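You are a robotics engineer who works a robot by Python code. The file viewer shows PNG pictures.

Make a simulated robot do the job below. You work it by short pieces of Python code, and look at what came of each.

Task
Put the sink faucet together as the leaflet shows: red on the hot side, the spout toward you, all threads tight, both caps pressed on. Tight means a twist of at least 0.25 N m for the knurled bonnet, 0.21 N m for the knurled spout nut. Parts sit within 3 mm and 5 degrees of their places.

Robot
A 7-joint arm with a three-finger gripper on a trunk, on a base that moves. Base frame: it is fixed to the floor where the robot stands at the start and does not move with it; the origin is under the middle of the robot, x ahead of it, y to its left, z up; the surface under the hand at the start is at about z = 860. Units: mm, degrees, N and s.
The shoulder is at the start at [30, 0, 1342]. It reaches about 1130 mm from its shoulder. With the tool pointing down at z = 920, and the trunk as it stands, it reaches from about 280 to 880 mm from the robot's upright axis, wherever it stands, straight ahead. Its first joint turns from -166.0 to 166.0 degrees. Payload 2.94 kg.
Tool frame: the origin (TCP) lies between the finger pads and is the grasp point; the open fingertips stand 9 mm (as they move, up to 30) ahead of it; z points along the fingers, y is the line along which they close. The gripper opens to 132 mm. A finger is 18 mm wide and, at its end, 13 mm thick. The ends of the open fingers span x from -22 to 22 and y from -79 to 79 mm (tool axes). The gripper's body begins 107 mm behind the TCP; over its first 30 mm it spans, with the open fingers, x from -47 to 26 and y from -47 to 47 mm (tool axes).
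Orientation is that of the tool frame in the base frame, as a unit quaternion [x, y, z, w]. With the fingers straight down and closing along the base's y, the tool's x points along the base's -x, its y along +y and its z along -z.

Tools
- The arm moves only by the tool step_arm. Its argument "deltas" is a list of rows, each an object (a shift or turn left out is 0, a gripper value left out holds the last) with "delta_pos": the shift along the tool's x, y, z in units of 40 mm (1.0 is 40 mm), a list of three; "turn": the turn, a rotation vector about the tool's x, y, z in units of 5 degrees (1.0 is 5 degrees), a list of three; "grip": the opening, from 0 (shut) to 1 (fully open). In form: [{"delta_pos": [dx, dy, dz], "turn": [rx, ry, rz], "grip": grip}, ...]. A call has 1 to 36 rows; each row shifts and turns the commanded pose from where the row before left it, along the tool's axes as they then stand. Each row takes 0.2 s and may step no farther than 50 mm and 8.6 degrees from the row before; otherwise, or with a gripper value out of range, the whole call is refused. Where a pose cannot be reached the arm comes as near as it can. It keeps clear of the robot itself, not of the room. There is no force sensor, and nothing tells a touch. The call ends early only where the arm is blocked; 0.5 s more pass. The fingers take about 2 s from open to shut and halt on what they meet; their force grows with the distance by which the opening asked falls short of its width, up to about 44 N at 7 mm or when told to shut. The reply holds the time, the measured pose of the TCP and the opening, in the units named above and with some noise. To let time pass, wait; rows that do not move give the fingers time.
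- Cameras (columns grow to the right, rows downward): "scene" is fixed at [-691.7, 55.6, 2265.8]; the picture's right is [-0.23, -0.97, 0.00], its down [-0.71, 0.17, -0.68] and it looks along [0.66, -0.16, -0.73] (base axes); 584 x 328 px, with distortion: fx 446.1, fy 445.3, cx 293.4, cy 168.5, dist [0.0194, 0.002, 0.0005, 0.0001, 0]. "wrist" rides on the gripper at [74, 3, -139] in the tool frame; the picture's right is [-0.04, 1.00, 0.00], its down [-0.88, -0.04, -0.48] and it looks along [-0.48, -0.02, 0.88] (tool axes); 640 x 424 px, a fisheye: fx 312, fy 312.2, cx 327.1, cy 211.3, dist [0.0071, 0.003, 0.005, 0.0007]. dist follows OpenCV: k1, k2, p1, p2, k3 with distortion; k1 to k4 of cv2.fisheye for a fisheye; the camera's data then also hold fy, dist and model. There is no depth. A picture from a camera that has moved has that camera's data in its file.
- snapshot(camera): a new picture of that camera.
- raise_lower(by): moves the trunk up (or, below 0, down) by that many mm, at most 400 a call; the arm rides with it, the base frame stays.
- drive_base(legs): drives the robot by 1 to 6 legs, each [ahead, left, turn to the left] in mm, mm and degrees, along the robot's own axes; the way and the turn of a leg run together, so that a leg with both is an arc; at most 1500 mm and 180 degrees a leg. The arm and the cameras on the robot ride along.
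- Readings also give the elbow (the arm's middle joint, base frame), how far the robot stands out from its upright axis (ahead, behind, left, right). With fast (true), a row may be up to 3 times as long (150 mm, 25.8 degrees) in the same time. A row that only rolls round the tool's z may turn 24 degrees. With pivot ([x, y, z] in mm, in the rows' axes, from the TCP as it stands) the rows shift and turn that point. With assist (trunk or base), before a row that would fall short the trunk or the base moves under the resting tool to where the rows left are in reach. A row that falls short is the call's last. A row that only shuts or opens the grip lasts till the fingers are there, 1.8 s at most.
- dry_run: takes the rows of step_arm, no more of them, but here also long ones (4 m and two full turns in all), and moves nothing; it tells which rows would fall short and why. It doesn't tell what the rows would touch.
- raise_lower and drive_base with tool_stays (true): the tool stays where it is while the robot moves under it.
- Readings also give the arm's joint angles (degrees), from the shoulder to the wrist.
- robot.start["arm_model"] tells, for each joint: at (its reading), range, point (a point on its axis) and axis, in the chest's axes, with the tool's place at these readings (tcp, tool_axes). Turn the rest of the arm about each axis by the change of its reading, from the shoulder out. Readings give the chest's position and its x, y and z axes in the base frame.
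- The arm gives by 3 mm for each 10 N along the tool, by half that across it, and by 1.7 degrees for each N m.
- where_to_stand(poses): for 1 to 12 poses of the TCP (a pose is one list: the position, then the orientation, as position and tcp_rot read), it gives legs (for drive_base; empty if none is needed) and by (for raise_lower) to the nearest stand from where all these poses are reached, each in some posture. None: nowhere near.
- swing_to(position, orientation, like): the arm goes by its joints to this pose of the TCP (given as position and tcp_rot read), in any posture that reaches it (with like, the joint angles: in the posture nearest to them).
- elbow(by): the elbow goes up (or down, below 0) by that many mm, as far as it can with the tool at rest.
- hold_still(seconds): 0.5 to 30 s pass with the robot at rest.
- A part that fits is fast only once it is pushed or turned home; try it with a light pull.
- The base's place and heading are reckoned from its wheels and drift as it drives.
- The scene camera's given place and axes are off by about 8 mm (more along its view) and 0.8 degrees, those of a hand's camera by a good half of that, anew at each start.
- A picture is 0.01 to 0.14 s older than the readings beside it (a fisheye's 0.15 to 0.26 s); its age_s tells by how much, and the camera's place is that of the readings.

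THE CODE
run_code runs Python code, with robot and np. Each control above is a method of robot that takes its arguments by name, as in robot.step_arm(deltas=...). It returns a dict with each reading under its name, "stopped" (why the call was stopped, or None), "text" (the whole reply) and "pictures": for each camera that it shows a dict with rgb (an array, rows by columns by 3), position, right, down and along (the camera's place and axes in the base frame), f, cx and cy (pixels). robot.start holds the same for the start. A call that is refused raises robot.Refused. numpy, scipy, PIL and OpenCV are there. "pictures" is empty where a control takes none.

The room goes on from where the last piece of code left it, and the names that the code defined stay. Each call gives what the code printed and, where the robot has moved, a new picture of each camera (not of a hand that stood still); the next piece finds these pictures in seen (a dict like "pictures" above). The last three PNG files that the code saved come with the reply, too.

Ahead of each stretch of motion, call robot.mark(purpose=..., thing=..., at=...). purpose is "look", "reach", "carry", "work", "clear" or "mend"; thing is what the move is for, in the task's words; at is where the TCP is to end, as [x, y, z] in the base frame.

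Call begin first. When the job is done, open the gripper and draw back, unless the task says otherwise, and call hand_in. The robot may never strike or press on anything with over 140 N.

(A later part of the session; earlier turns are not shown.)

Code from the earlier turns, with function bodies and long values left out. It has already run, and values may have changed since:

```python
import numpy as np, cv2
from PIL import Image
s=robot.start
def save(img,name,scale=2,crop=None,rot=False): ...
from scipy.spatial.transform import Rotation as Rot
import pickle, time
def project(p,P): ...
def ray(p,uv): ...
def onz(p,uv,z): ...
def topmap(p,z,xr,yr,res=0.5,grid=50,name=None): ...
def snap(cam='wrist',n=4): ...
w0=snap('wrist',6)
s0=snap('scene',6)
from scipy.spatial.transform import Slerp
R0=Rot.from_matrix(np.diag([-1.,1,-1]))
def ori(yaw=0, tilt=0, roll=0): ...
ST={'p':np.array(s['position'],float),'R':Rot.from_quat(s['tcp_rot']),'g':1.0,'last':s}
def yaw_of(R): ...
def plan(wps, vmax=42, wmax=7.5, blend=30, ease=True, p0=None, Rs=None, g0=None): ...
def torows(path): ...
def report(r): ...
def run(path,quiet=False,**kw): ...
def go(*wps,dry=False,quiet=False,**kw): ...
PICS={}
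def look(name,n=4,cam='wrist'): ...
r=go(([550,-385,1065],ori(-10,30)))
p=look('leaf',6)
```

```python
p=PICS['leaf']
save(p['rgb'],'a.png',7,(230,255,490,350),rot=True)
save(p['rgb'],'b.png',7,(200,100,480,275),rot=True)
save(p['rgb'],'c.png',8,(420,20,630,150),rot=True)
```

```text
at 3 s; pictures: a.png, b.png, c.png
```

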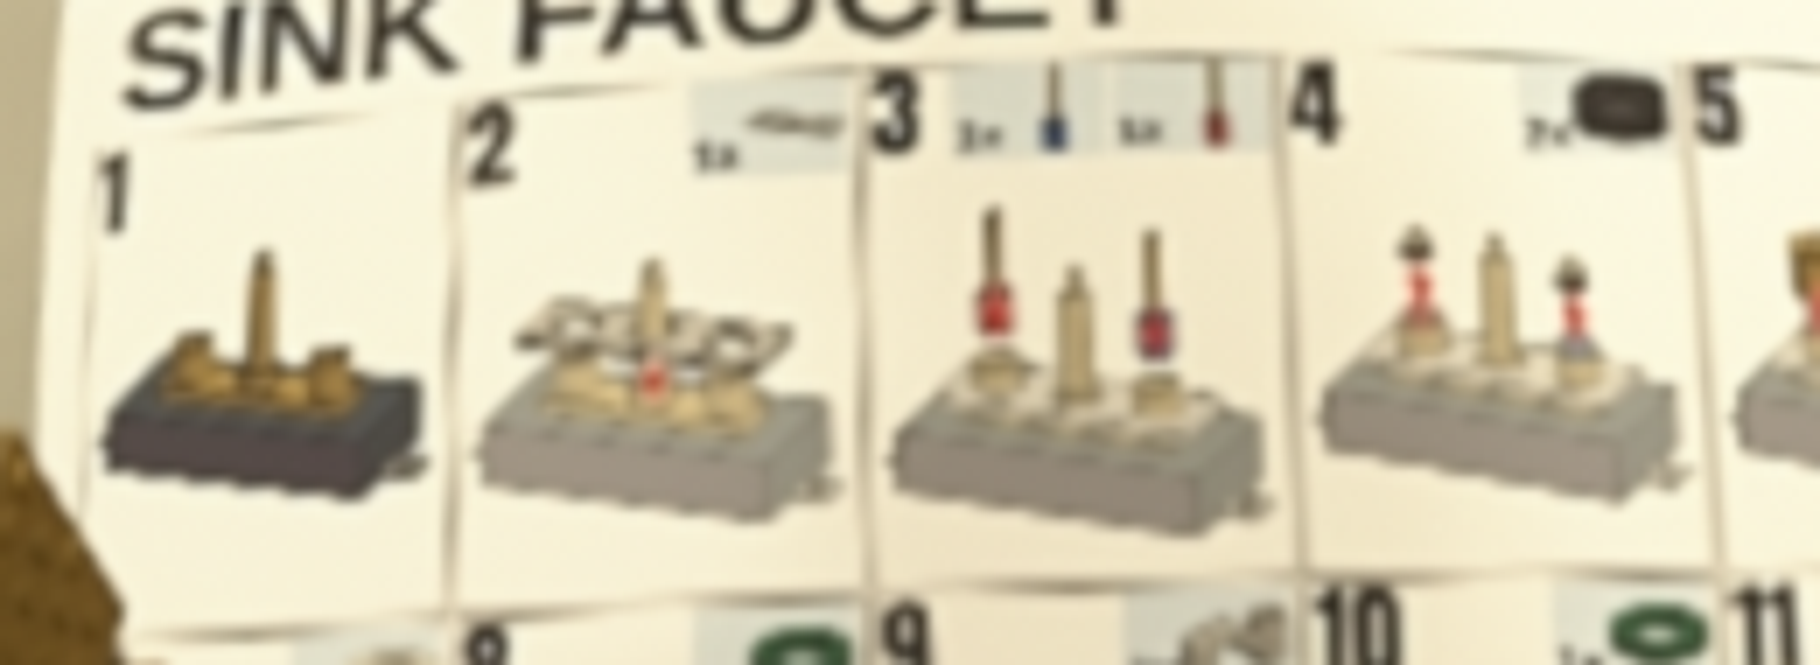

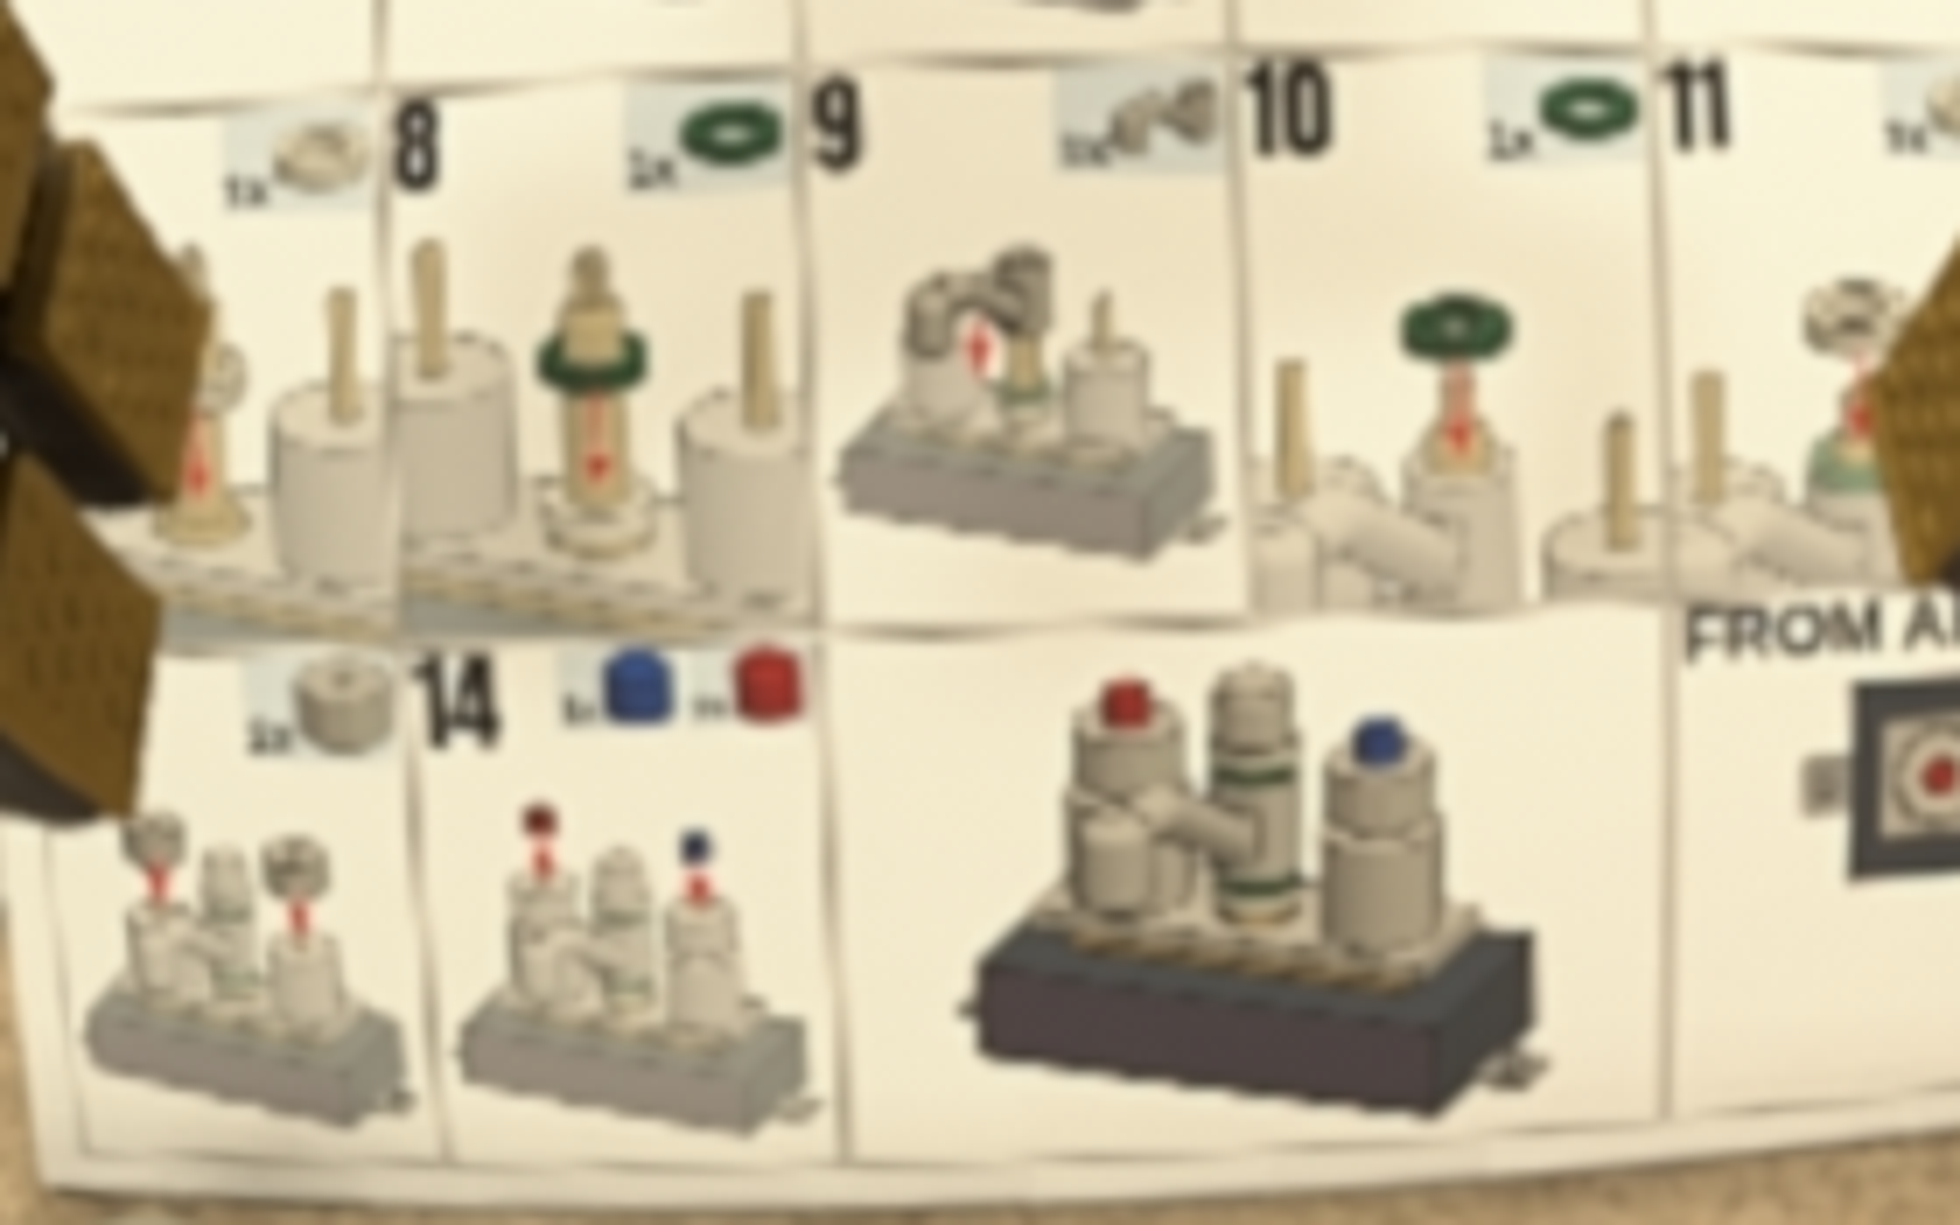

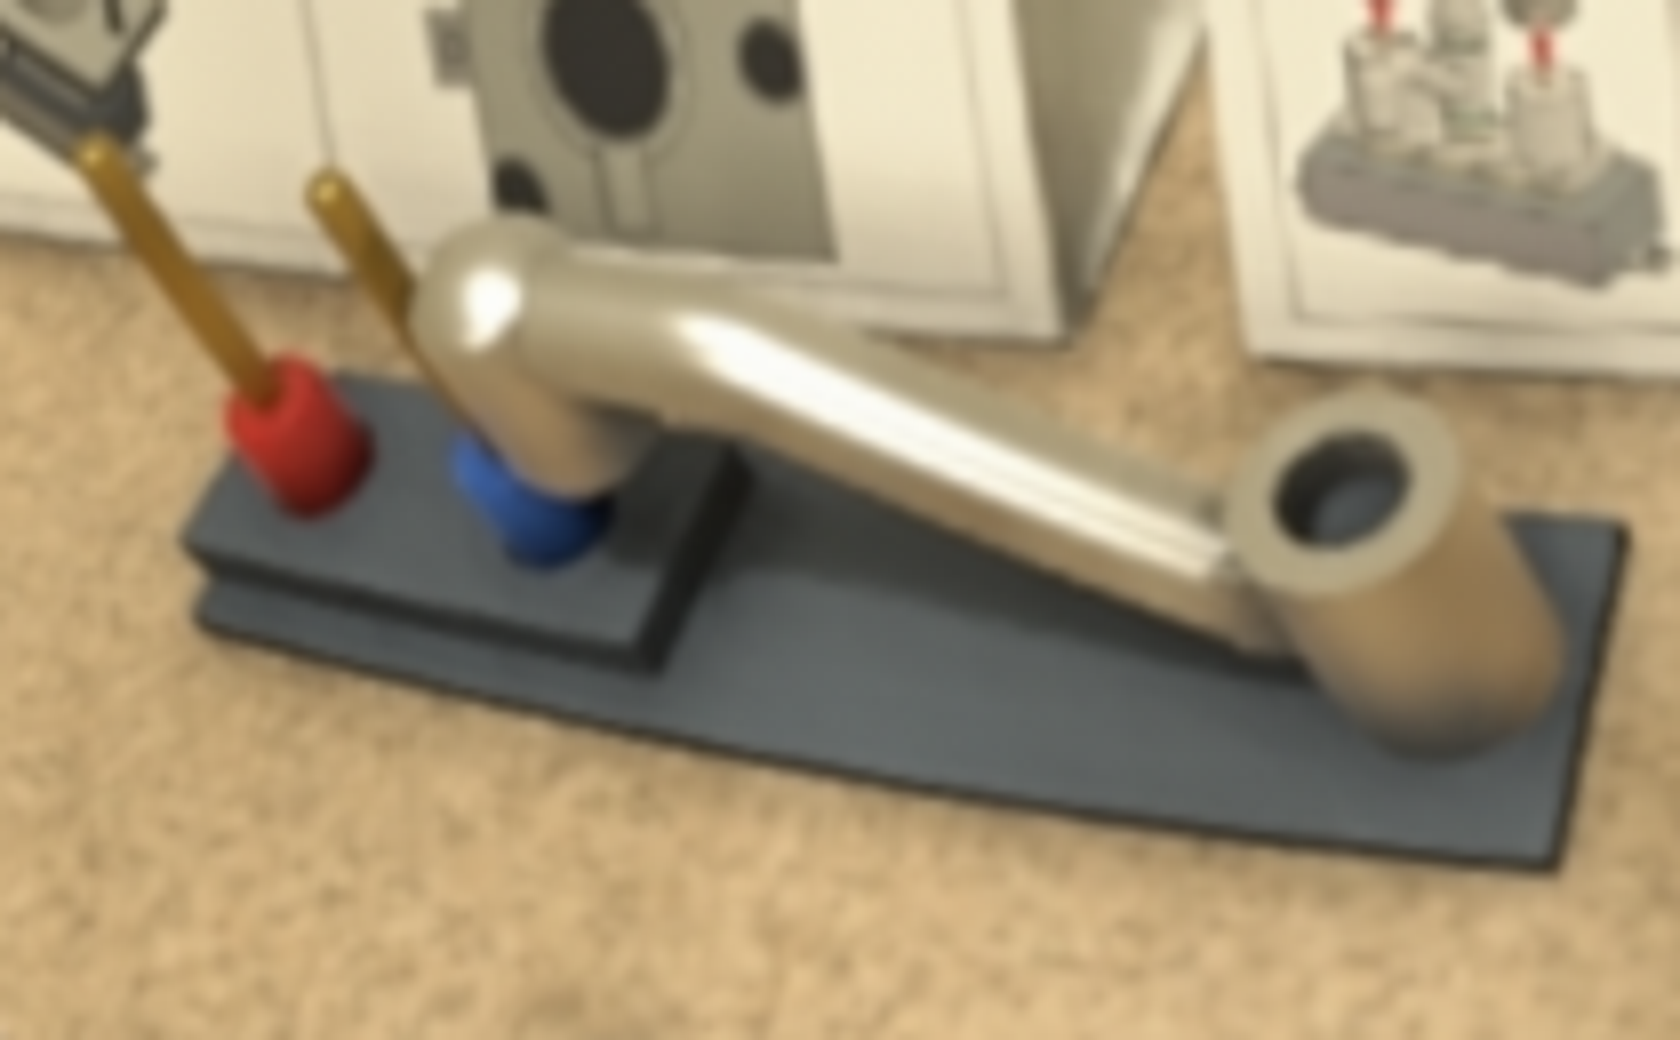

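```python
robot.mark(purpose='look',thing='faucet body, on the way to the deck plate',at=[490,-175,1060])
r=go(([490,-175,1060],ori(-11,0)))
p=look('A',6)
save(p['rgb'],'a.png',2.8,rot=True)
```

```text
t 4.6 pos [490.0, -172.5, 1061.5] err [0.  2.5 1.5] rot err [-0.55  0.28 -0.02] yaw -11.0 w 132.1 stopped None
at 5 s; pictures: scene, wrist, a.png
```

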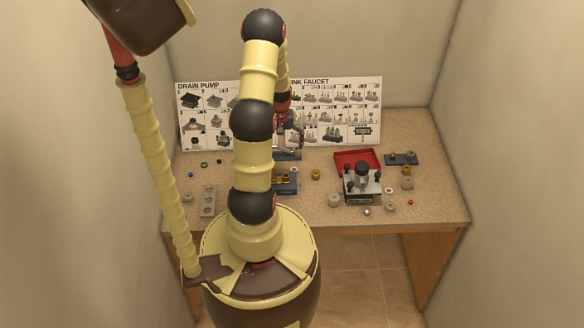

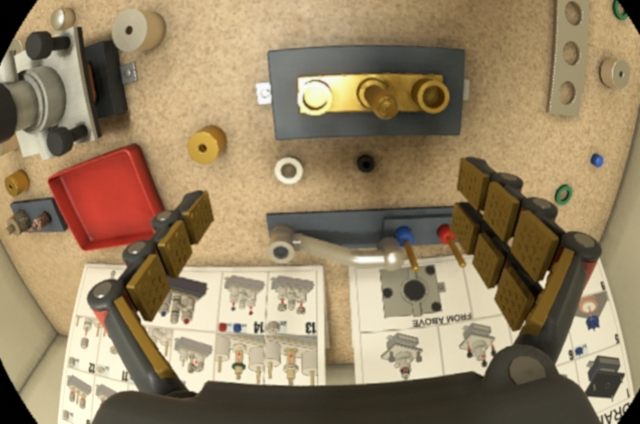

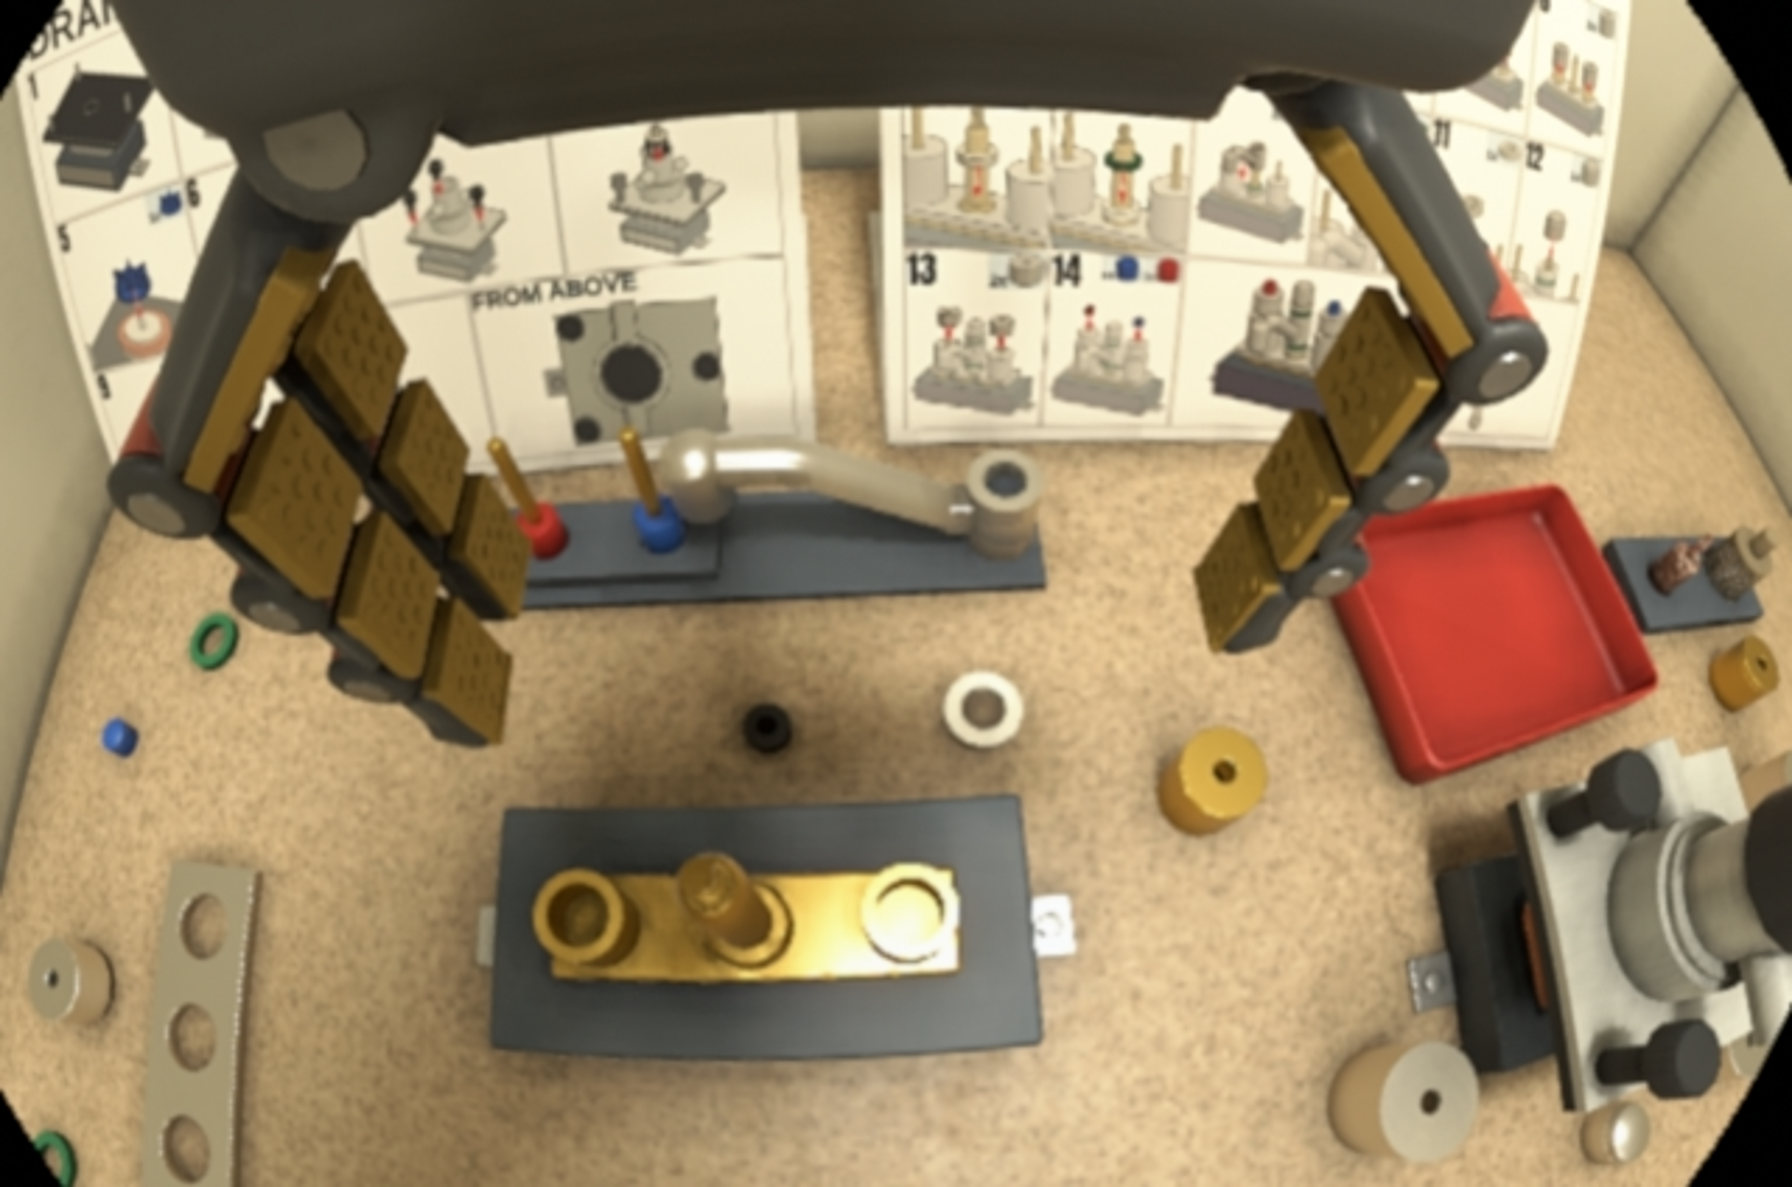

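```python
def U(x,y,sc=2.8): # rotated enlarged picture -> pixel
    return np.array([640-(x+0.5)/sc-0.5,424-(y+0.5)/sc-0.5])
A=PICS['A']
for q in [(205,925),(192,1036),(186,1148)]:
    print(onz(A,U(*q),865).round(1))
robot.mark(purpose='reach',thing='deck plate',at=[455,140,985])
r=go(([475,20,1060],None,100),([455,140,985],ori(-11),80),blend=60)
p=look('B',6)
save(p['rgb'],'a.png',2.8,rot=True)
```

```text
[499.5 133.4 865. ]
[448.9 144.5 865. ]
[398.  154.7 865. ]
t 7.7 pos [455.3, 143.5, 984.9] err [ 0.3  3.5 -0.1] rot err [-0.47 -0.07  0.09] yaw -10.9 w 83.8 stopped None
at 8 s; pictures: scene, wrist, a.png
```

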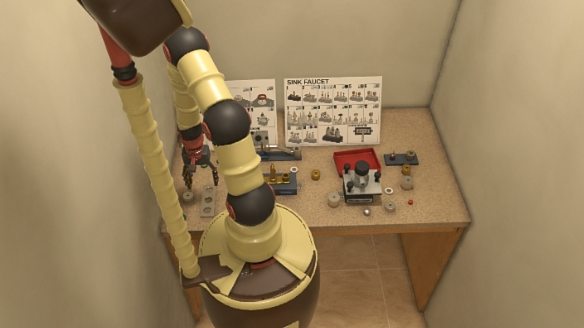

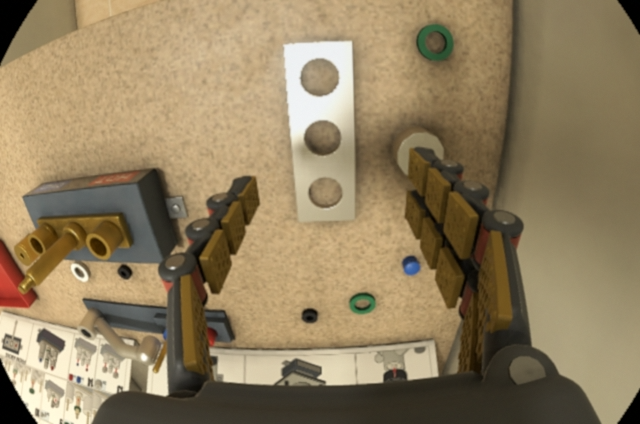

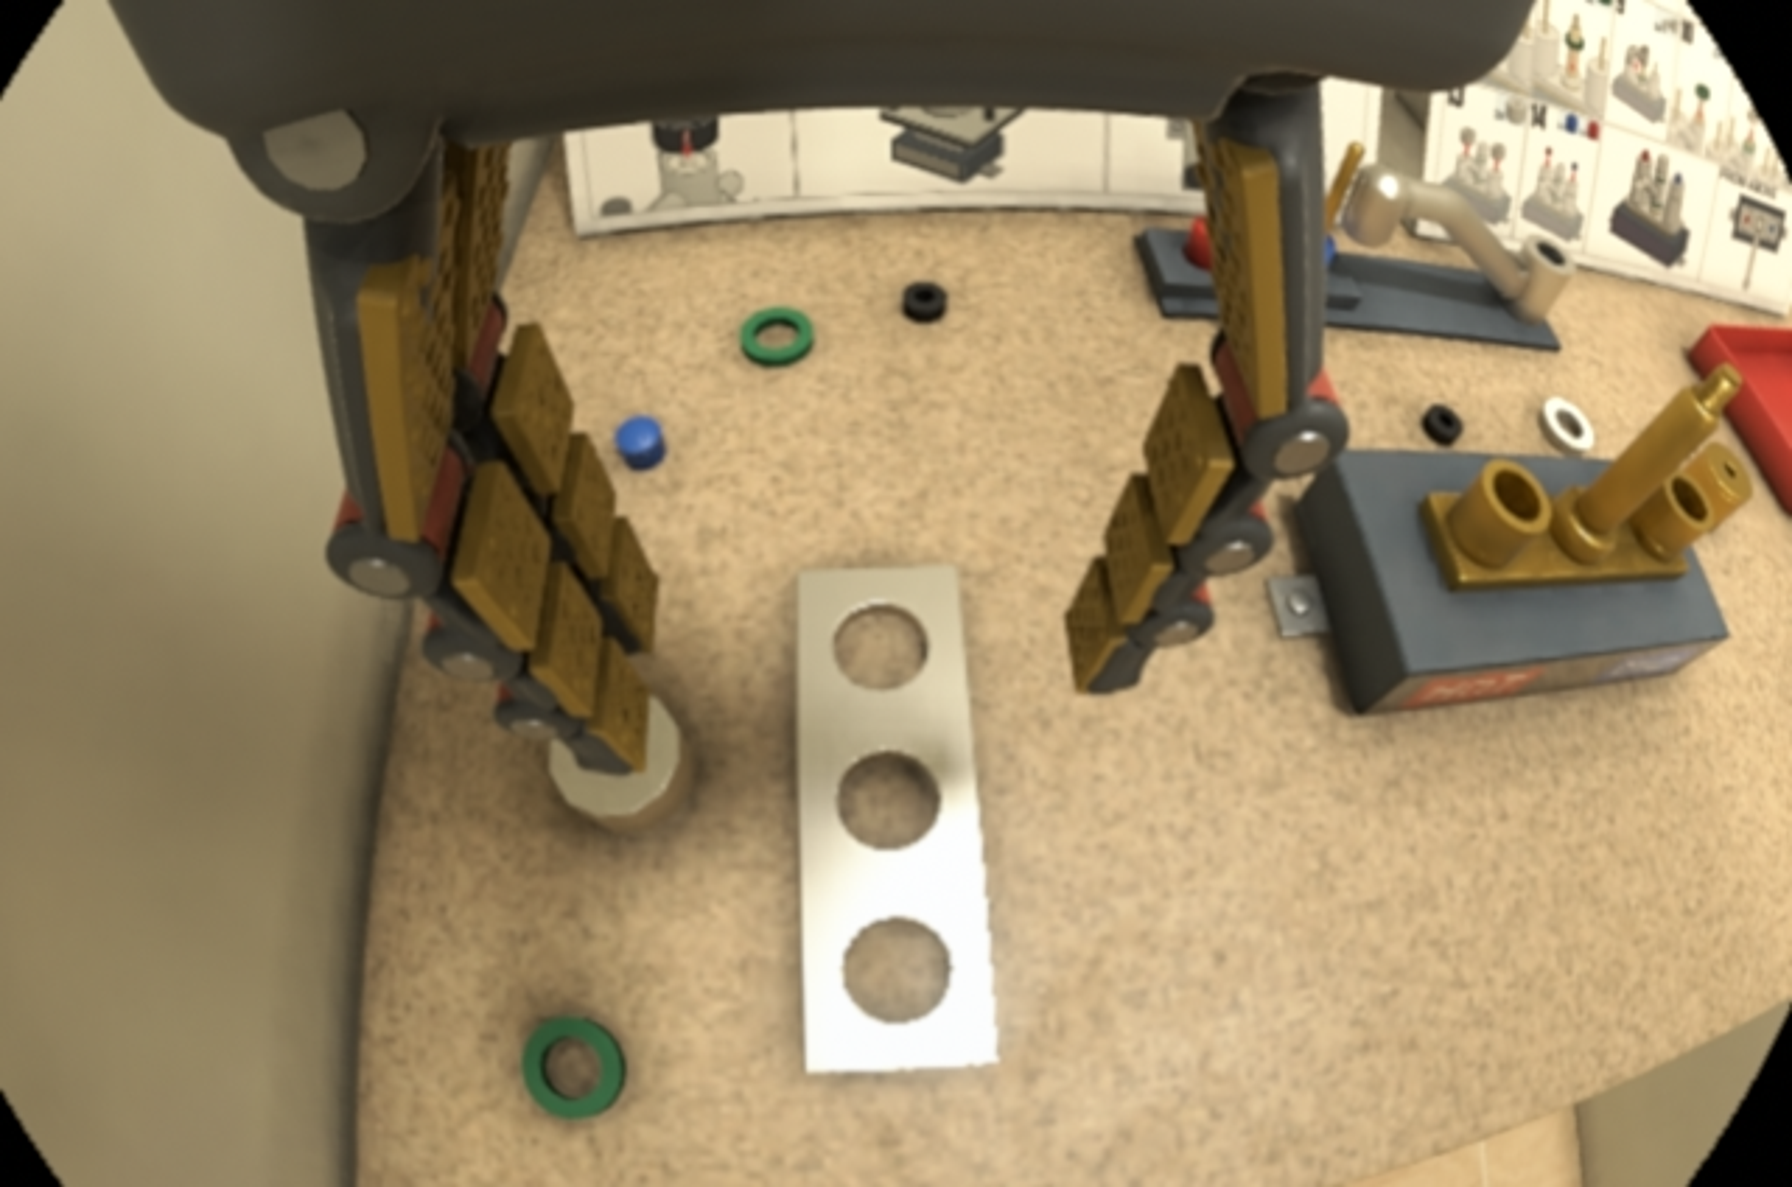

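```python
np.set_printoptions(suppress=True,precision=4,linewidth=160)
def camT(p):
    return np.stack([p['right'],p['down'],p['along']],1),np.array(p['position'])
for k,p in PICS.items():
    Rc,tc=camT(p);Rt=Rot.from_quat(p['read']['tcp_rot']);pt=np.array(p['read']['position'])
    print(k,Rt.inv().apply(tc-pt),(Rt.inv()*Rot.from_matrix(Rc)).as_rotvec(degrees=True))
    print('  ',[tuple(c['position']) for c in p['rawcam']][::2])
    print('  ',p['read']['chest position'],p['read']['chest axes'],p['read']['joint angles'],p['read']['robot x, y, heading'])
print(seen['wrist']['position'],ST['last']['pictures'].keys(), [ (k,v['position']) for k,v in ST['last']['pictures'].items()])
print(robot.snapshot(camera='wrist')['text'])
print([m for m in dir(robot) if not m.startswith('_')])
```

```text
w0 [  71.3       2.3784 -139.1955] [-21.771  -22.9003  90.4183]
   [(np.float64(300.4), np.float64(-375.6), np.float64(1377.0)), (np.float64(300.4), np.float64(-375.6), np.float64(1377.0)), (np.float64(300.4), np.float64(-375.6), np.float64(1377.0))]
   [3.4, -2.2, 1340.6] [[1.0, 0.0, -0.0028], [0.0, 1.0, 0.0017], [0.0028, -0.0017, 1.0]] [47.9, 3.3, 26.7, 99.4, 0.1, 50.5, -47.9] [-1.6, 0.2, 0.1]
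leaf [  74.1325    1.839  -138.7   ] [-21.9907 -22.869   90.139 ]
   [(np.float64(421.2), np.float64(-357.9), np.float64(1150.7)), (np.float64(421.2), np.float64(-357.9), np.float64(1150.7)), (np.float64(421.2), np.float64(-357.9), np.float64(1150.7))]
   [4.1, -2.7, 1342.5] [[1.0, 0.0, -0.0036], [0.0, 1.0, 0.0018], [0.0036, -0.0018, 1.0]] [42.9, 9.1, 56.5, 79.7, 61.9, 17.9, -89.8] [-1.6, 0.2, 0.1]
A [  72.5383    1.6272 -139.3057] [-22.0189 -22.8427  90.5184]
   [(np.float64(419.8), np.float64(-155.7), np.float64(1201.0)), (np.float64(419.8), np.float64(-155.7), np.float64(1201.0)), (np.float64(419.8), np.float64(-155.7), np.float64(1201.0))]
   [5.3, 0.6, 1341.8] [[1.0, 0.0, -0.0044], [0.0, 1.0, 0.0004], [0.0044, -0.0004, 1.0]] [20.5, 21.8, 21.5, 110.4, -1.0, 26.0, -8.6] [-1.6, 0.2, 0.1]
B [  72.1132    3.0739 -139.3271] [-22.0449 -22.8487  90.3536]
   [(np.float64(384.9), np.float64(161.3), np.float64(1124.0)), (np.float64(384.9), np.float64(161.3), np.float64(1124.0)), (np.float64(384.9), np.float64(161.3), np.float64(1124.0))]
   [5.7, 3.9, 1340.7] [[1.0, 0.0, -0.0043], [-0.0001, 1.0, -0.0023], [0.0043, 0.0023, 1.0]] [-18.7, 24.7, 29.0, 111.6, -1.4, 14.6, 30.9] [-1.6, 0.2, 0.1]
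[ 384.9  161.3 1124. ] dict_keys([]) []
taken
['Refused', 'start']
at 8 s; pictures: none, as the robot has not moved
```

```python
from scipy.optimize import least_squares
def withpose(p,Rc,tc):
    q=dict(p);q['position']=np.array(tc);q['right'],q['down'],q['along']=Rc[:,0].copy(),Rc[:,1].copy(),Rc[:,2].copy();return q
def orthoR(M): return Rot.from_matrix(M).as_matrix()
XR=(180,760);YR=(-800,340);RES=0.6
_xs=np.arange(XR[1],XR[0],-RES);_ys=np.arange(YR[1],YR[0],-RES)
_XX,_YY=np.meshgrid(_xs,_ys,indexing='ij')
def tablemask(rgb):
    f=cv2.GaussianBlur(rgb,(0,0),1.2).astype(np.float32)+1
    r,g,b=f[...,0],f[...,1],f[...,2]
    m=(g/r>0.74)&(g/r<0.89)&(b/r>0.50)&(b/r<0.73)&(r>95)
    return cv2.erode(m.astype(np.uint8),np.ones((5,5),np.uint8))
def texmap(p,z):
    P=np.stack([_XX,_YY,np.full_like(_XX,z)],-1)
    uv=project(p,P).astype(np.float32)
    g=np.log(cv2.cvtColor(p['rgb'],cv2.COLOR_RGB2GRAY).astype(np.float32)+5)
    im=cv2.remap(g,uv[...,0],uv[...,1],cv2.INTER_CUBIC,borderMode=cv2.BORDER_REPLICATE)
    m=tablemask(p['rgb']);yy,xx=np.mgrid[:424,:640];m[np.hypot(xx-327,yy-211)>325]=0
    m=cv2.remap(m,uv[...,0],uv[...,1],cv2.INTER_NEAREST)
    d=P-p['position'];dist=np.linalg.norm(d,axis=-1)
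    gsd=dist/312*np.sqrt(dist/np.abs(d[...,2]))
    m=m*(gsd<2.6)
    hp=cv2.GaussianBlur(im,(0,0),1.5)-cv2.GaussianBlur(im,(0,0),7)
    return hp,m.astype(np.uint8),gsd
def matchtex(pa,pb,z,ta=None,tb=None,half=22,srch=22,step=26,thr=0.6):
    a,ma,ga=ta if ta is not None else texmap(pa,z);b,mb,gb=tb if tb is not None else texmap(pb,z)
    k=2*half+1
    ok=(cv2.blur(ma.astype(np.float32),(k,k))>0.99)&(cv2.blur(mb.astype(np.float32),(k,k))>0.99)
    out=[]
    for i in range(half+srch,a.shape[0]-half-srch,step):
        for j in range(half+srch,a.shape[1]-half-srch,step):
            if not ok[i,j]: continue
            c=cv2.matchTemplate(b[i-half-srch:i+half+srch+1,j-half-srch:j+half+srch+1],a[i-half:i+half+1,j-half:j+half+1],cv2.TM_CCOEFF_NORMED)
            _,mx,_,(u,v)=cv2.minMaxLoc(c)
            if mx<thr or min(u,v)<1 or max(u,v)>2*srch-1: continue
            du=0.5*(c[v,u-1]-c[v,u+1])/(c[v,u-1]-2*mx+c[v,u+1]);dv=0.5*(c[v-1,u]-c[v+1,u])/(c[v-1,u]-2*mx+c[v+1,u])
            Pa=np.array([_xs[i],_ys[j],z]);Pb=Pa-RES*np.array([v+dv-srch,u+du-srch,0])
            out.append(np.r_[project(pa,Pa),project(pb,Pb),mx,np.hypot(ga[i,j],gb[i,j])])
    return np.array(out).reshape(-1,6)
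names=['w0','leaf','A','B']
TX={k:texmap(PICS[k],860) for k in names}
M={}
for i,a in enumerate(names):
    for b in names[i+1:]:
        m=matchtex(PICS[a],PICS[b],860,TX[a],TX[b]);M[a,b]=m
        if len(m):
            d=onz(PICS[b],m[:,2:4],860)-onz(PICS[a],m[:,:2],860)
            print(a,b,len(m),np.median(m[:,4]).round(2),np.median(d,0),d.std(0))
vis=np.concatenate([np.clip(128+TX[k][0]*1500,0,255)*TX[k][1] for k in ('A','B')],0).astype(np.uint8)
Image.fromarray(vis).save('a.png')
```

```text
w0 leaf 47 0.87 [0.2279 2.7606 0.    ] [0.3063 0.6881 0.    ]
w0 A 121 0.91 [-2.9319  1.1414  0.    ] [0.3845 0.8718 0.    ]
w0 B 143 0.94 [ 0.736  -0.8006  0.    ] [0.4437 0.9156 0.    ]
leaf A 31 0.96 [-2.8645 -1.7271  0.    ] [0.5723 0.257  0.    ]
leaf B 9 0.9 [ 2.7907 -5.6639  0.    ] [0.4699 0.8097 0.    ]
A B 91 0.96 [ 3.9062 -2.2591  0.    ] [0.63   1.1365 0.    ]
at 8 s; pictures: a.png
```

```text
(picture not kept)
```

```python
def texmap(p,z):
    P=np.stack([_XX,_YY,np.full_like(_XX,z)],-1)
    uv=project(p,P).astype(np.float32)
    g=np.log(cv2.cvtColor(p['rgb'],cv2.COLOR_RGB2GRAY).astype(np.float32)+5)
    im=cv2.remap(g,uv[...,0],uv[...,1],cv2.INTER_CUBIC,borderMode=cv2.BORDER_REPLICATE)
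    m=tablemask(p['rgb']);yy,xx=np.mgrid[:424,:640];m[np.hypot(xx-327,yy-211)>335]=0;m[:2]=0;m[-2:]=0;m[:,:2]=0;m[:,-2:]=0
    m=cv2.remap(m,uv[...,0],uv[...,1],cv2.INTER_NEAREST)
    d=P-p['position'];dist=np.linalg.norm(d,axis=-1)
    gsd=(dist/312*np.sqrt(dist/np.abs(d[...,2]))).astype(np.float32)
    m=(m*(gsd<2.6)).astype(np.float32)
    nb=lambda s_:cv2.GaussianBlur(im*m,(0,0),s_)/(cv2.GaussianBlur(m,(0,0),s_)+1e-4)
    hp=np.clip((nb(1.3)-nb(6))*m,-0.08,0.08)
    return hp.astype(np.float32),m.astype(np.uint8),gsd
# nominal mount
Rm0=Rot.from_rotvec([-22.0,-22.86,90.36],degrees=True); tm0=np.array([74.,3,-139])
CAL={'Rm':Rm0,'tm':tm0.copy(),'z':860.,'intr':np.zeros(4)}
POSE={}   # name -> (Rot, t) of camera
def cam(k):
    p=PICS[k]
    if k in POSE: R,t=POSE[k]
    else:
        T,tp=tool_given(p); R=T*CAL['Rm']; t=tp+T.apply(CAL['tm'])
    return withintr(withpose(p,R.as_matrix(),t),CAL['intr'])
def withintr(q,x):
    q=dict(q);q['f']=312.0+x[0];q['fy']=312.2+x[0];q['cx']=327.1+x[1];q['cy']=211.3+x[2];q['dist']=np.array([0.0071+x[3],0.003,0.005,0.0007]);return q
def tool_given(p):
    Rc,tc=camT(p);T=Rot.from_matrix(Rc)*Rm0.inv();return T,tc-T.apply(tm0)
def tool_read(p):
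    return Rot.from_quat(p['read']['tcp_rot']),np.array(p['read']['position'],float)
def rematch(names,pairs=None,srch=10):
    z=CAL['z'];TX={k:texmap(cam(k),z) for k in names}
    for i,a in enumerate(names):
        for b in names[i+1:]:
            M[a,b]=matchtex(cam(a),cam(b),z,TX[a],TX[b],half=18,srch=srch,step=22,thr=0.75)
def BA(names,intr=False,src=tool_given,sp=0.7,sr=0.12,verbose=True):
    n=len(names);init=[cam(k) for k in names];Ri=[Rot.from_matrix(camT(c)[0]) for c in init];ti=[camT(c)[1] for c in init]
    meas=[src(PICS[k]) for k in names]
    def unpack(x):
        cs=[(Rot.from_rotvec(x[11+6*i:14+6*i],degrees=True)*Ri[i],ti[i]+x[14+6*i:17+6*i]) for i in range(n)]
        return Rot.from_rotvec(x[:3],degrees=True)*Rm0,tm0+x[3:6],860+x[6],x[7:11],cs
    def res(x,split=False):
        Rm,tm,z,it,cs=unpack(x);ps={k:withintr(withpose(PICS[k],cs[i][0].as_matrix(),cs[i][1]),it) for i,k in enumerate(names)}
        o=[];info={}
        for (a,b),m in M.items():
            if a in ps and b in ps and len(m):
                d=(onz(ps[a],m[:,:2],z)-onz(ps[b],m[:,2:4],z))[:,:2];info[a,b]=d
                o.append((d/(0.12*m[:,5:6])).ravel())
        pr=[]
        for i in range(n):
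            T=cs[i][0]*Rm.inv();tp=cs[i][1]-T.apply(tm)
            pr.append(np.r_[tp-meas[i][1],(T*meas[i][0].inv()).as_rotvec(degrees=True)])
        pr=np.array(pr)
        if split: return info,pr
        o.append((pr/np.r_[[sp]*3,[sr]*3]).ravel())
        o.append(np.r_[x[:3]/0.4,x[3:6]/3,x[6]/8,x[7:11]/(np.array([2,2,2,0.01]) if intr else np.array([1e-3,1e-3,1e-3,1e-6]))])
        return np.concatenate(o)
    x0=np.zeros(11+6*n);x0[:3]=(CAL['Rm']*Rm0.inv()).as_rotvec(degrees=True);x0[3:6]=CAL['tm']-tm0;x0[6]=CAL['z']-860
    sol=least_squares(res,x0,loss='soft_l1',f_scale=2,x_scale='jac')
    Rm,tm,z,it,cs=unpack(sol.x);info,pr=res(sol.x,True)
    sd=np.sqrt(np.diag(np.linalg.pinv(sol.jac.T@sol.jac)))
    if verbose:
        print('mount rot',sol.x[:3],'+-',sd[:3],'t',tm,'+-',sd[3:6],'z',z,sd[6],'intr',it,sd[7:11],'cost',sol.cost)
        print({k:(len(v),round(float(np.sqrt((v**2).mean())),2)) for k,v in info.items()} if n<7 else np.sqrt((np.concatenate(list(info.values()))**2).mean()))
        for k,q in zip(names,pr): print('  ',k,q.round(2))
    return Rm,tm,z,it,cs
def commit(names,sol):
    CAL['Rm'],CAL['tm'],CAL['z'],CAL['intr'],cs=sol
    for k,c in zip(names,cs): POSE[k]=c
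rematch(names,srch=16)
commit(names,BA(names)); rematch(names)
sol=BA(names); BA(names,intr=True); BA(names,src=tool_read); commit(names,sol)
```

```text
mount rot [-0.0666  0.0306  0.0832] +- [0.0659 0.0749 0.1155] t [  73.5937    2.9339 -139.0675] +- [1.4835 2.7012 1.5847] z 862.5962445381563 1.809921770776348 intr [0. 0. 0. 0.] [0.001 0.001 0.001 0.   ] cost 124.40593880961882
{('w0', 'leaf'): (84, 0.17), ('w0', 'A'): (197, 0.13), ('w0', 'B'): (243, 0.1), ('leaf', 'A'): (66, 0.07), ('leaf', 'B'): (26, 0.12), ('A', 'B'): (173, 0.09)}
   w0 [0.13 1.66 0.35 0.05 0.04 0.03]
   leaf [-0.12 -1.09 -0.34  0.08  0.08 -0.08]
   A [ 0.44  0.14 -0.07 -0.12 -0.5   0.11]
   B [-0.44 -0.37  0.05  0.02  0.13 -0.03]
mount rot [-0.0663  0.0199  0.0767] +- [0.066  0.0751 0.1157] t [  73.6237    3.0859 -139.0528] +- [1.4817 2.7039 1.5873] z 862.5735511675039 1.8100720607702971 intr [0. 0. 0. 0.] [0.001 0.001 0.001 0.   ] cost 102.01793231162169
{('w0', 'leaf'): (80, 0.15), ('w0', 'A'): (199, 0.12), ('w0', 'B'): (244, 0.09), ('leaf', 'A'): (63, 0.05), ('leaf', 'B'): (28, 0.12), ('A', 'B'): (174, 0.07)}
   w0 [0.08 1.59 0.36 0.06 0.03 0.03]
   leaf [-0.12 -1.09 -0.33  0.09  0.08 -0.08]
   A [ 0.5   0.15 -0.06 -0.12 -0.48  0.11]
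   B [-0.46 -0.35  0.01  0.02  0.13 -0.03]
mount rot [-0.1279 -0.0049  0.0678] +- [0.1144 0.0998 0.1192] t [  73.2896    2.9951 -139.0531] +- [1.6063 2.7138 1.6021] z 862.8254669696139 1.836938299953029 intr [-0.359   0.3388  0.2081  0.0006] [0.5101 0.5069 0.3398 0.0008] cost 101.2273724064288
{('w0', 'leaf'): (80, 0.15), ('w0', 'A'): (199, 0.12), ('w0', 'B'): (244, 0.09), ('leaf', 'A'): (63, 0.05), ('leaf', 'B'): (28, 0.12), ('A', 'B'): (174, 0.07)}
   w0 [0.1  1.45 0.08 0.07 0.02 0.02]
   leaf [-0.15 -1.2  -0.29  0.09  0.08 -0.11]
   A [ 0.54  0.09 -0.01 -0.12 -0.47  0.11]
   B [-0.48 -0.19  0.19  0.02  0.14 -0.01]
mount rot [-0.0369  0.0533  0.0194] +- [0.0641 0.0748 0.1165] t [  73.4963    0.89   -141.5207] +- [1.5092 2.9364 1.6928] z 865.1692729801507 1.9027153715577885 intr [0. 0. 0. 0.] [0.001 0.001 0.001 0.   ] cost 102.94853915236531
{('w0', 'leaf'): (80, 0.15), ('w0', 'A'): (199, 0.12), ('w0', 'B'): (244, 0.09), ('leaf', 'A'): (63, 0.05), ('leaf', 'B'): (28, 0.12), ('A', 'B'): (174, 0.07)}
   w0 [ 0.78  1.68  0.05 -0.06  0.12 -0.05]
   leaf [-0.39 -1.01 -0.44 -0.02  0.06  0.09]
   A [ 0.09 -0.45  0.06 -0.04 -0.53 -0.03]
   B [-0.41  0.18  0.27  0.07  0.07 -0.01]
at 8 s; pictures: none, as the robot has not moved
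```

```python
def zoom(p,box,sc,name=None,polys=None,grid=10,sharp=True):
    x0,y0,x1,y1=box
    rgb=p['rgb']
    if sharp:
        f=rgb.astype(np.float32); rgb=np.clip(f+1.0*(f-cv2.GaussianBlur(f,(0,0),1.2)),0,255).astype(np.uint8)
    Mx=np.array([[sc,0,-x0*sc],[0,sc,-y0*sc]],float)
    im=cv2.warpAffine(rgb,Mx,(int((x1-x0)*sc),int((y1-y0)*sc)),flags=cv2.INTER_CUBIC)
    if grid:
        for x in range(int(np.ceil(x0/grid)*grid),int(x1),grid):
            cv2.putText(im,str(x),(int((x-x0)*sc)-12,11),0,0.38,(0,255,255),1,cv2.LINE_AA)
            for y in range(int(np.ceil(y0/grid)*grid),int(y1),grid):
                cv2.circle(im,(int((x-x0)*sc),int((y-y0)*sc)),1,(0,255,255),-1)
        for y in range(int(np.ceil(y0/grid)*grid),int(y1),grid):
            cv2.putText(im,str(y),(0,int((y-y0)*sc)+4),0,0.38,(0,255,255),1,cv2.LINE_AA)
    for pl in polys or []:
        col=(255,0,255)
        if isinstance(pl,tuple): pl,col=pl
        q=((project(p,pl)-[x0,y0])*sc*16).astype(np.int32)
        cv2.polylines(im,[q.reshape(-1,1,2)],False,col,1,cv2.LINE_AA,4)
    if name: Image.fromarray(im).save(name)
    return im
def toolcam(k):
    return withpose(PICS[k],CAL['Rm'].as_matrix(),CAL['tm'])
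def rect(x0,x1,y,z0,z1): return np.array([[x0,y,z0],[x1,y,z0],[x1,y,z1],[x0,y,z1],[x0,y,z0]],float)
tc=toolcam('leaf')
def fing(w,z): return [rect(-9,9,-w/2,z-18,z),rect(4,22,w/2,z-18,z),rect(-22,-4,w/2,z-18,z)]
a=zoom(tc,(140,170,240,280),8,polys=fing(132,9));b=zoom(tc,(430,145,530,255),8,polys=fing(132,9))
Image.fromarray(np.concatenate([a,b],1)).save('a.png')
tc=toolcam('B')
a=zoom(tc,(190,160,290,270),8,polys=fing(80,22));b=zoom(tc,(385,135,485,245),8,polys=fing(80,22))
Image.fromarray(np.concatenate([a,b],1)).save('b.png')
```

```text
at 8 s; pictures: a.png, b.png
```

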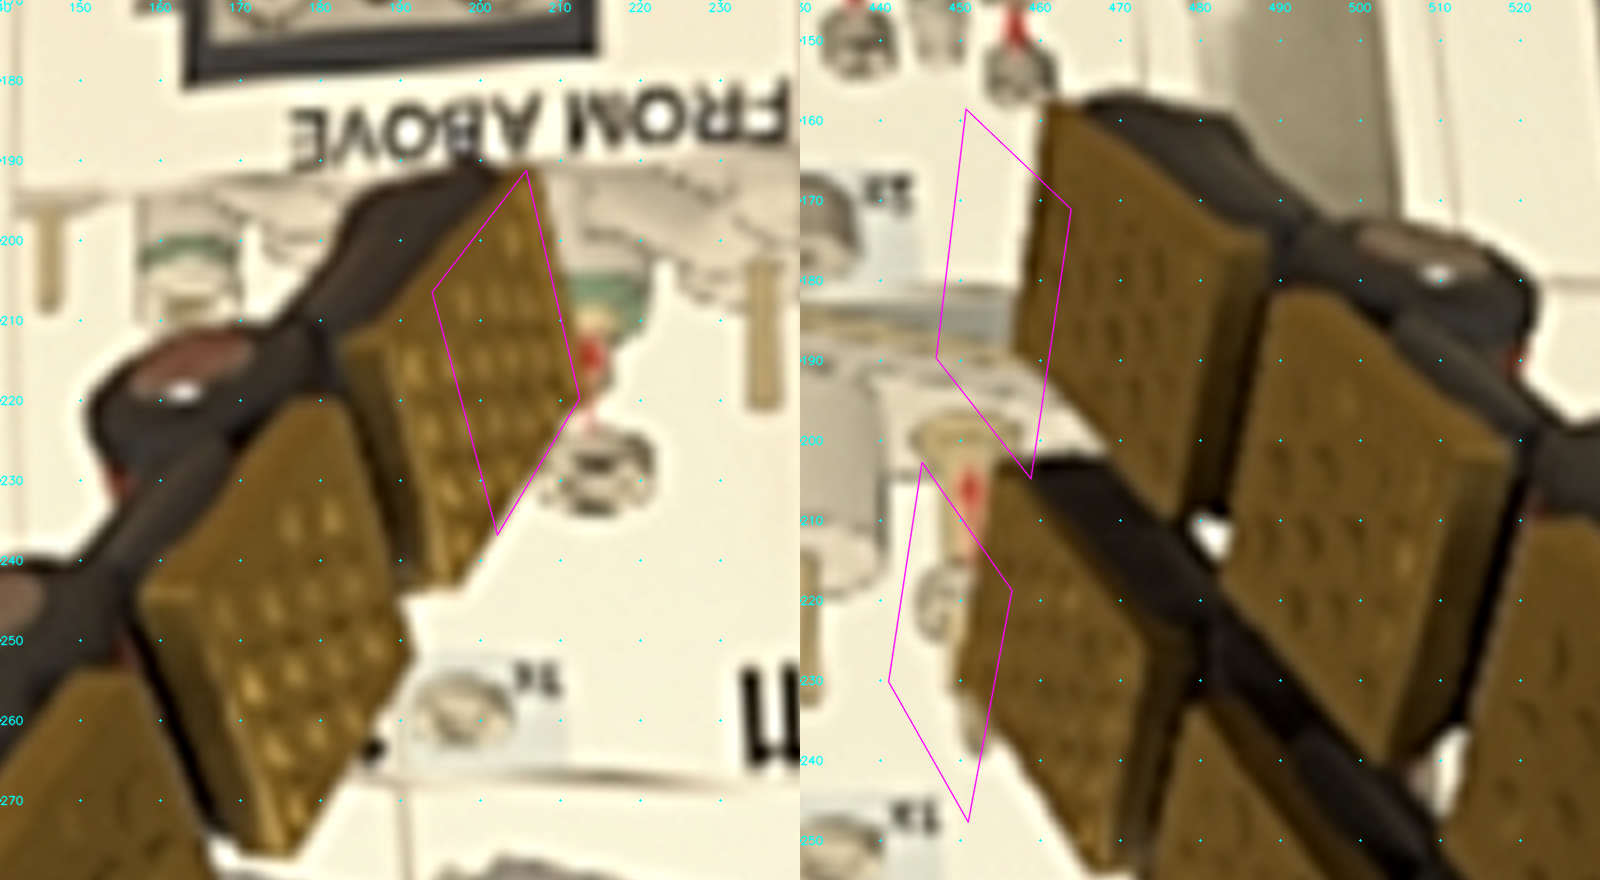

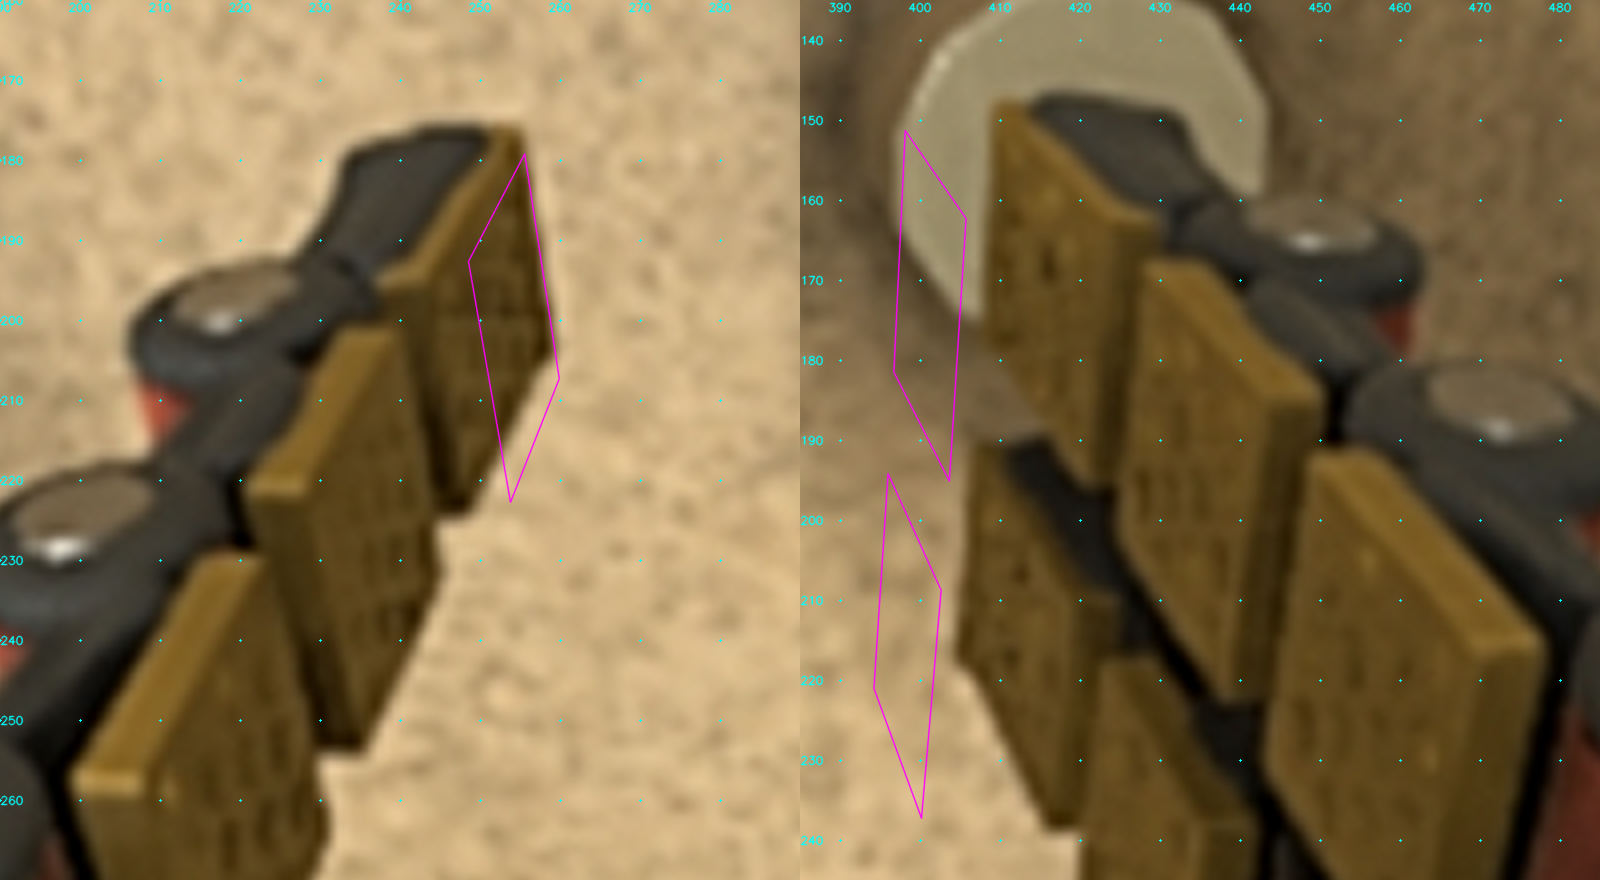

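```python
def tips(w,z): return np.array([[9,-w/2,z],[-9,-w/2,z],[22,w/2,z],[4,w/2,z],[-4,w/2,z],[-22,w/2,z]],float)
o1=np.array([(207.5,191),(212.5,219.5),(460.7,157.8),(456.7,189),(454.7,202.5),(449,230.5)])
o2=np.array([(255.3,176.2),(259.3,203.8),(409.2,147.7),(408,177.5),(406.3,190.8),(404.5,218)])
def f(x):
    c=withpose(PICS['B'],CAL['Rm'].as_matrix(),x[:3])
    return np.r_[(project(c,tips(132,9))-o1).ravel(),(project(c,tips(x[3],x[4]))-o2).ravel()]
so=least_squares(f,[74,3,-139,80,22]);print(so.x,so.fun.round(1))
```

```text
[  70.9553   -0.0878 -133.7093   85.4549   25.8974] [-0.7 -0.4  1.1  0.7 -0.2 -0.7 -0.4  0.2 -0.4  0.1  0.6  0.3 -0.2 -0.5  0.2  0.5  0.2 -0.4 -0.4  0.3  0.3 -0.1 -0.1 -0.1]
at 8 s; pictures: none, as the robot has not moved
```

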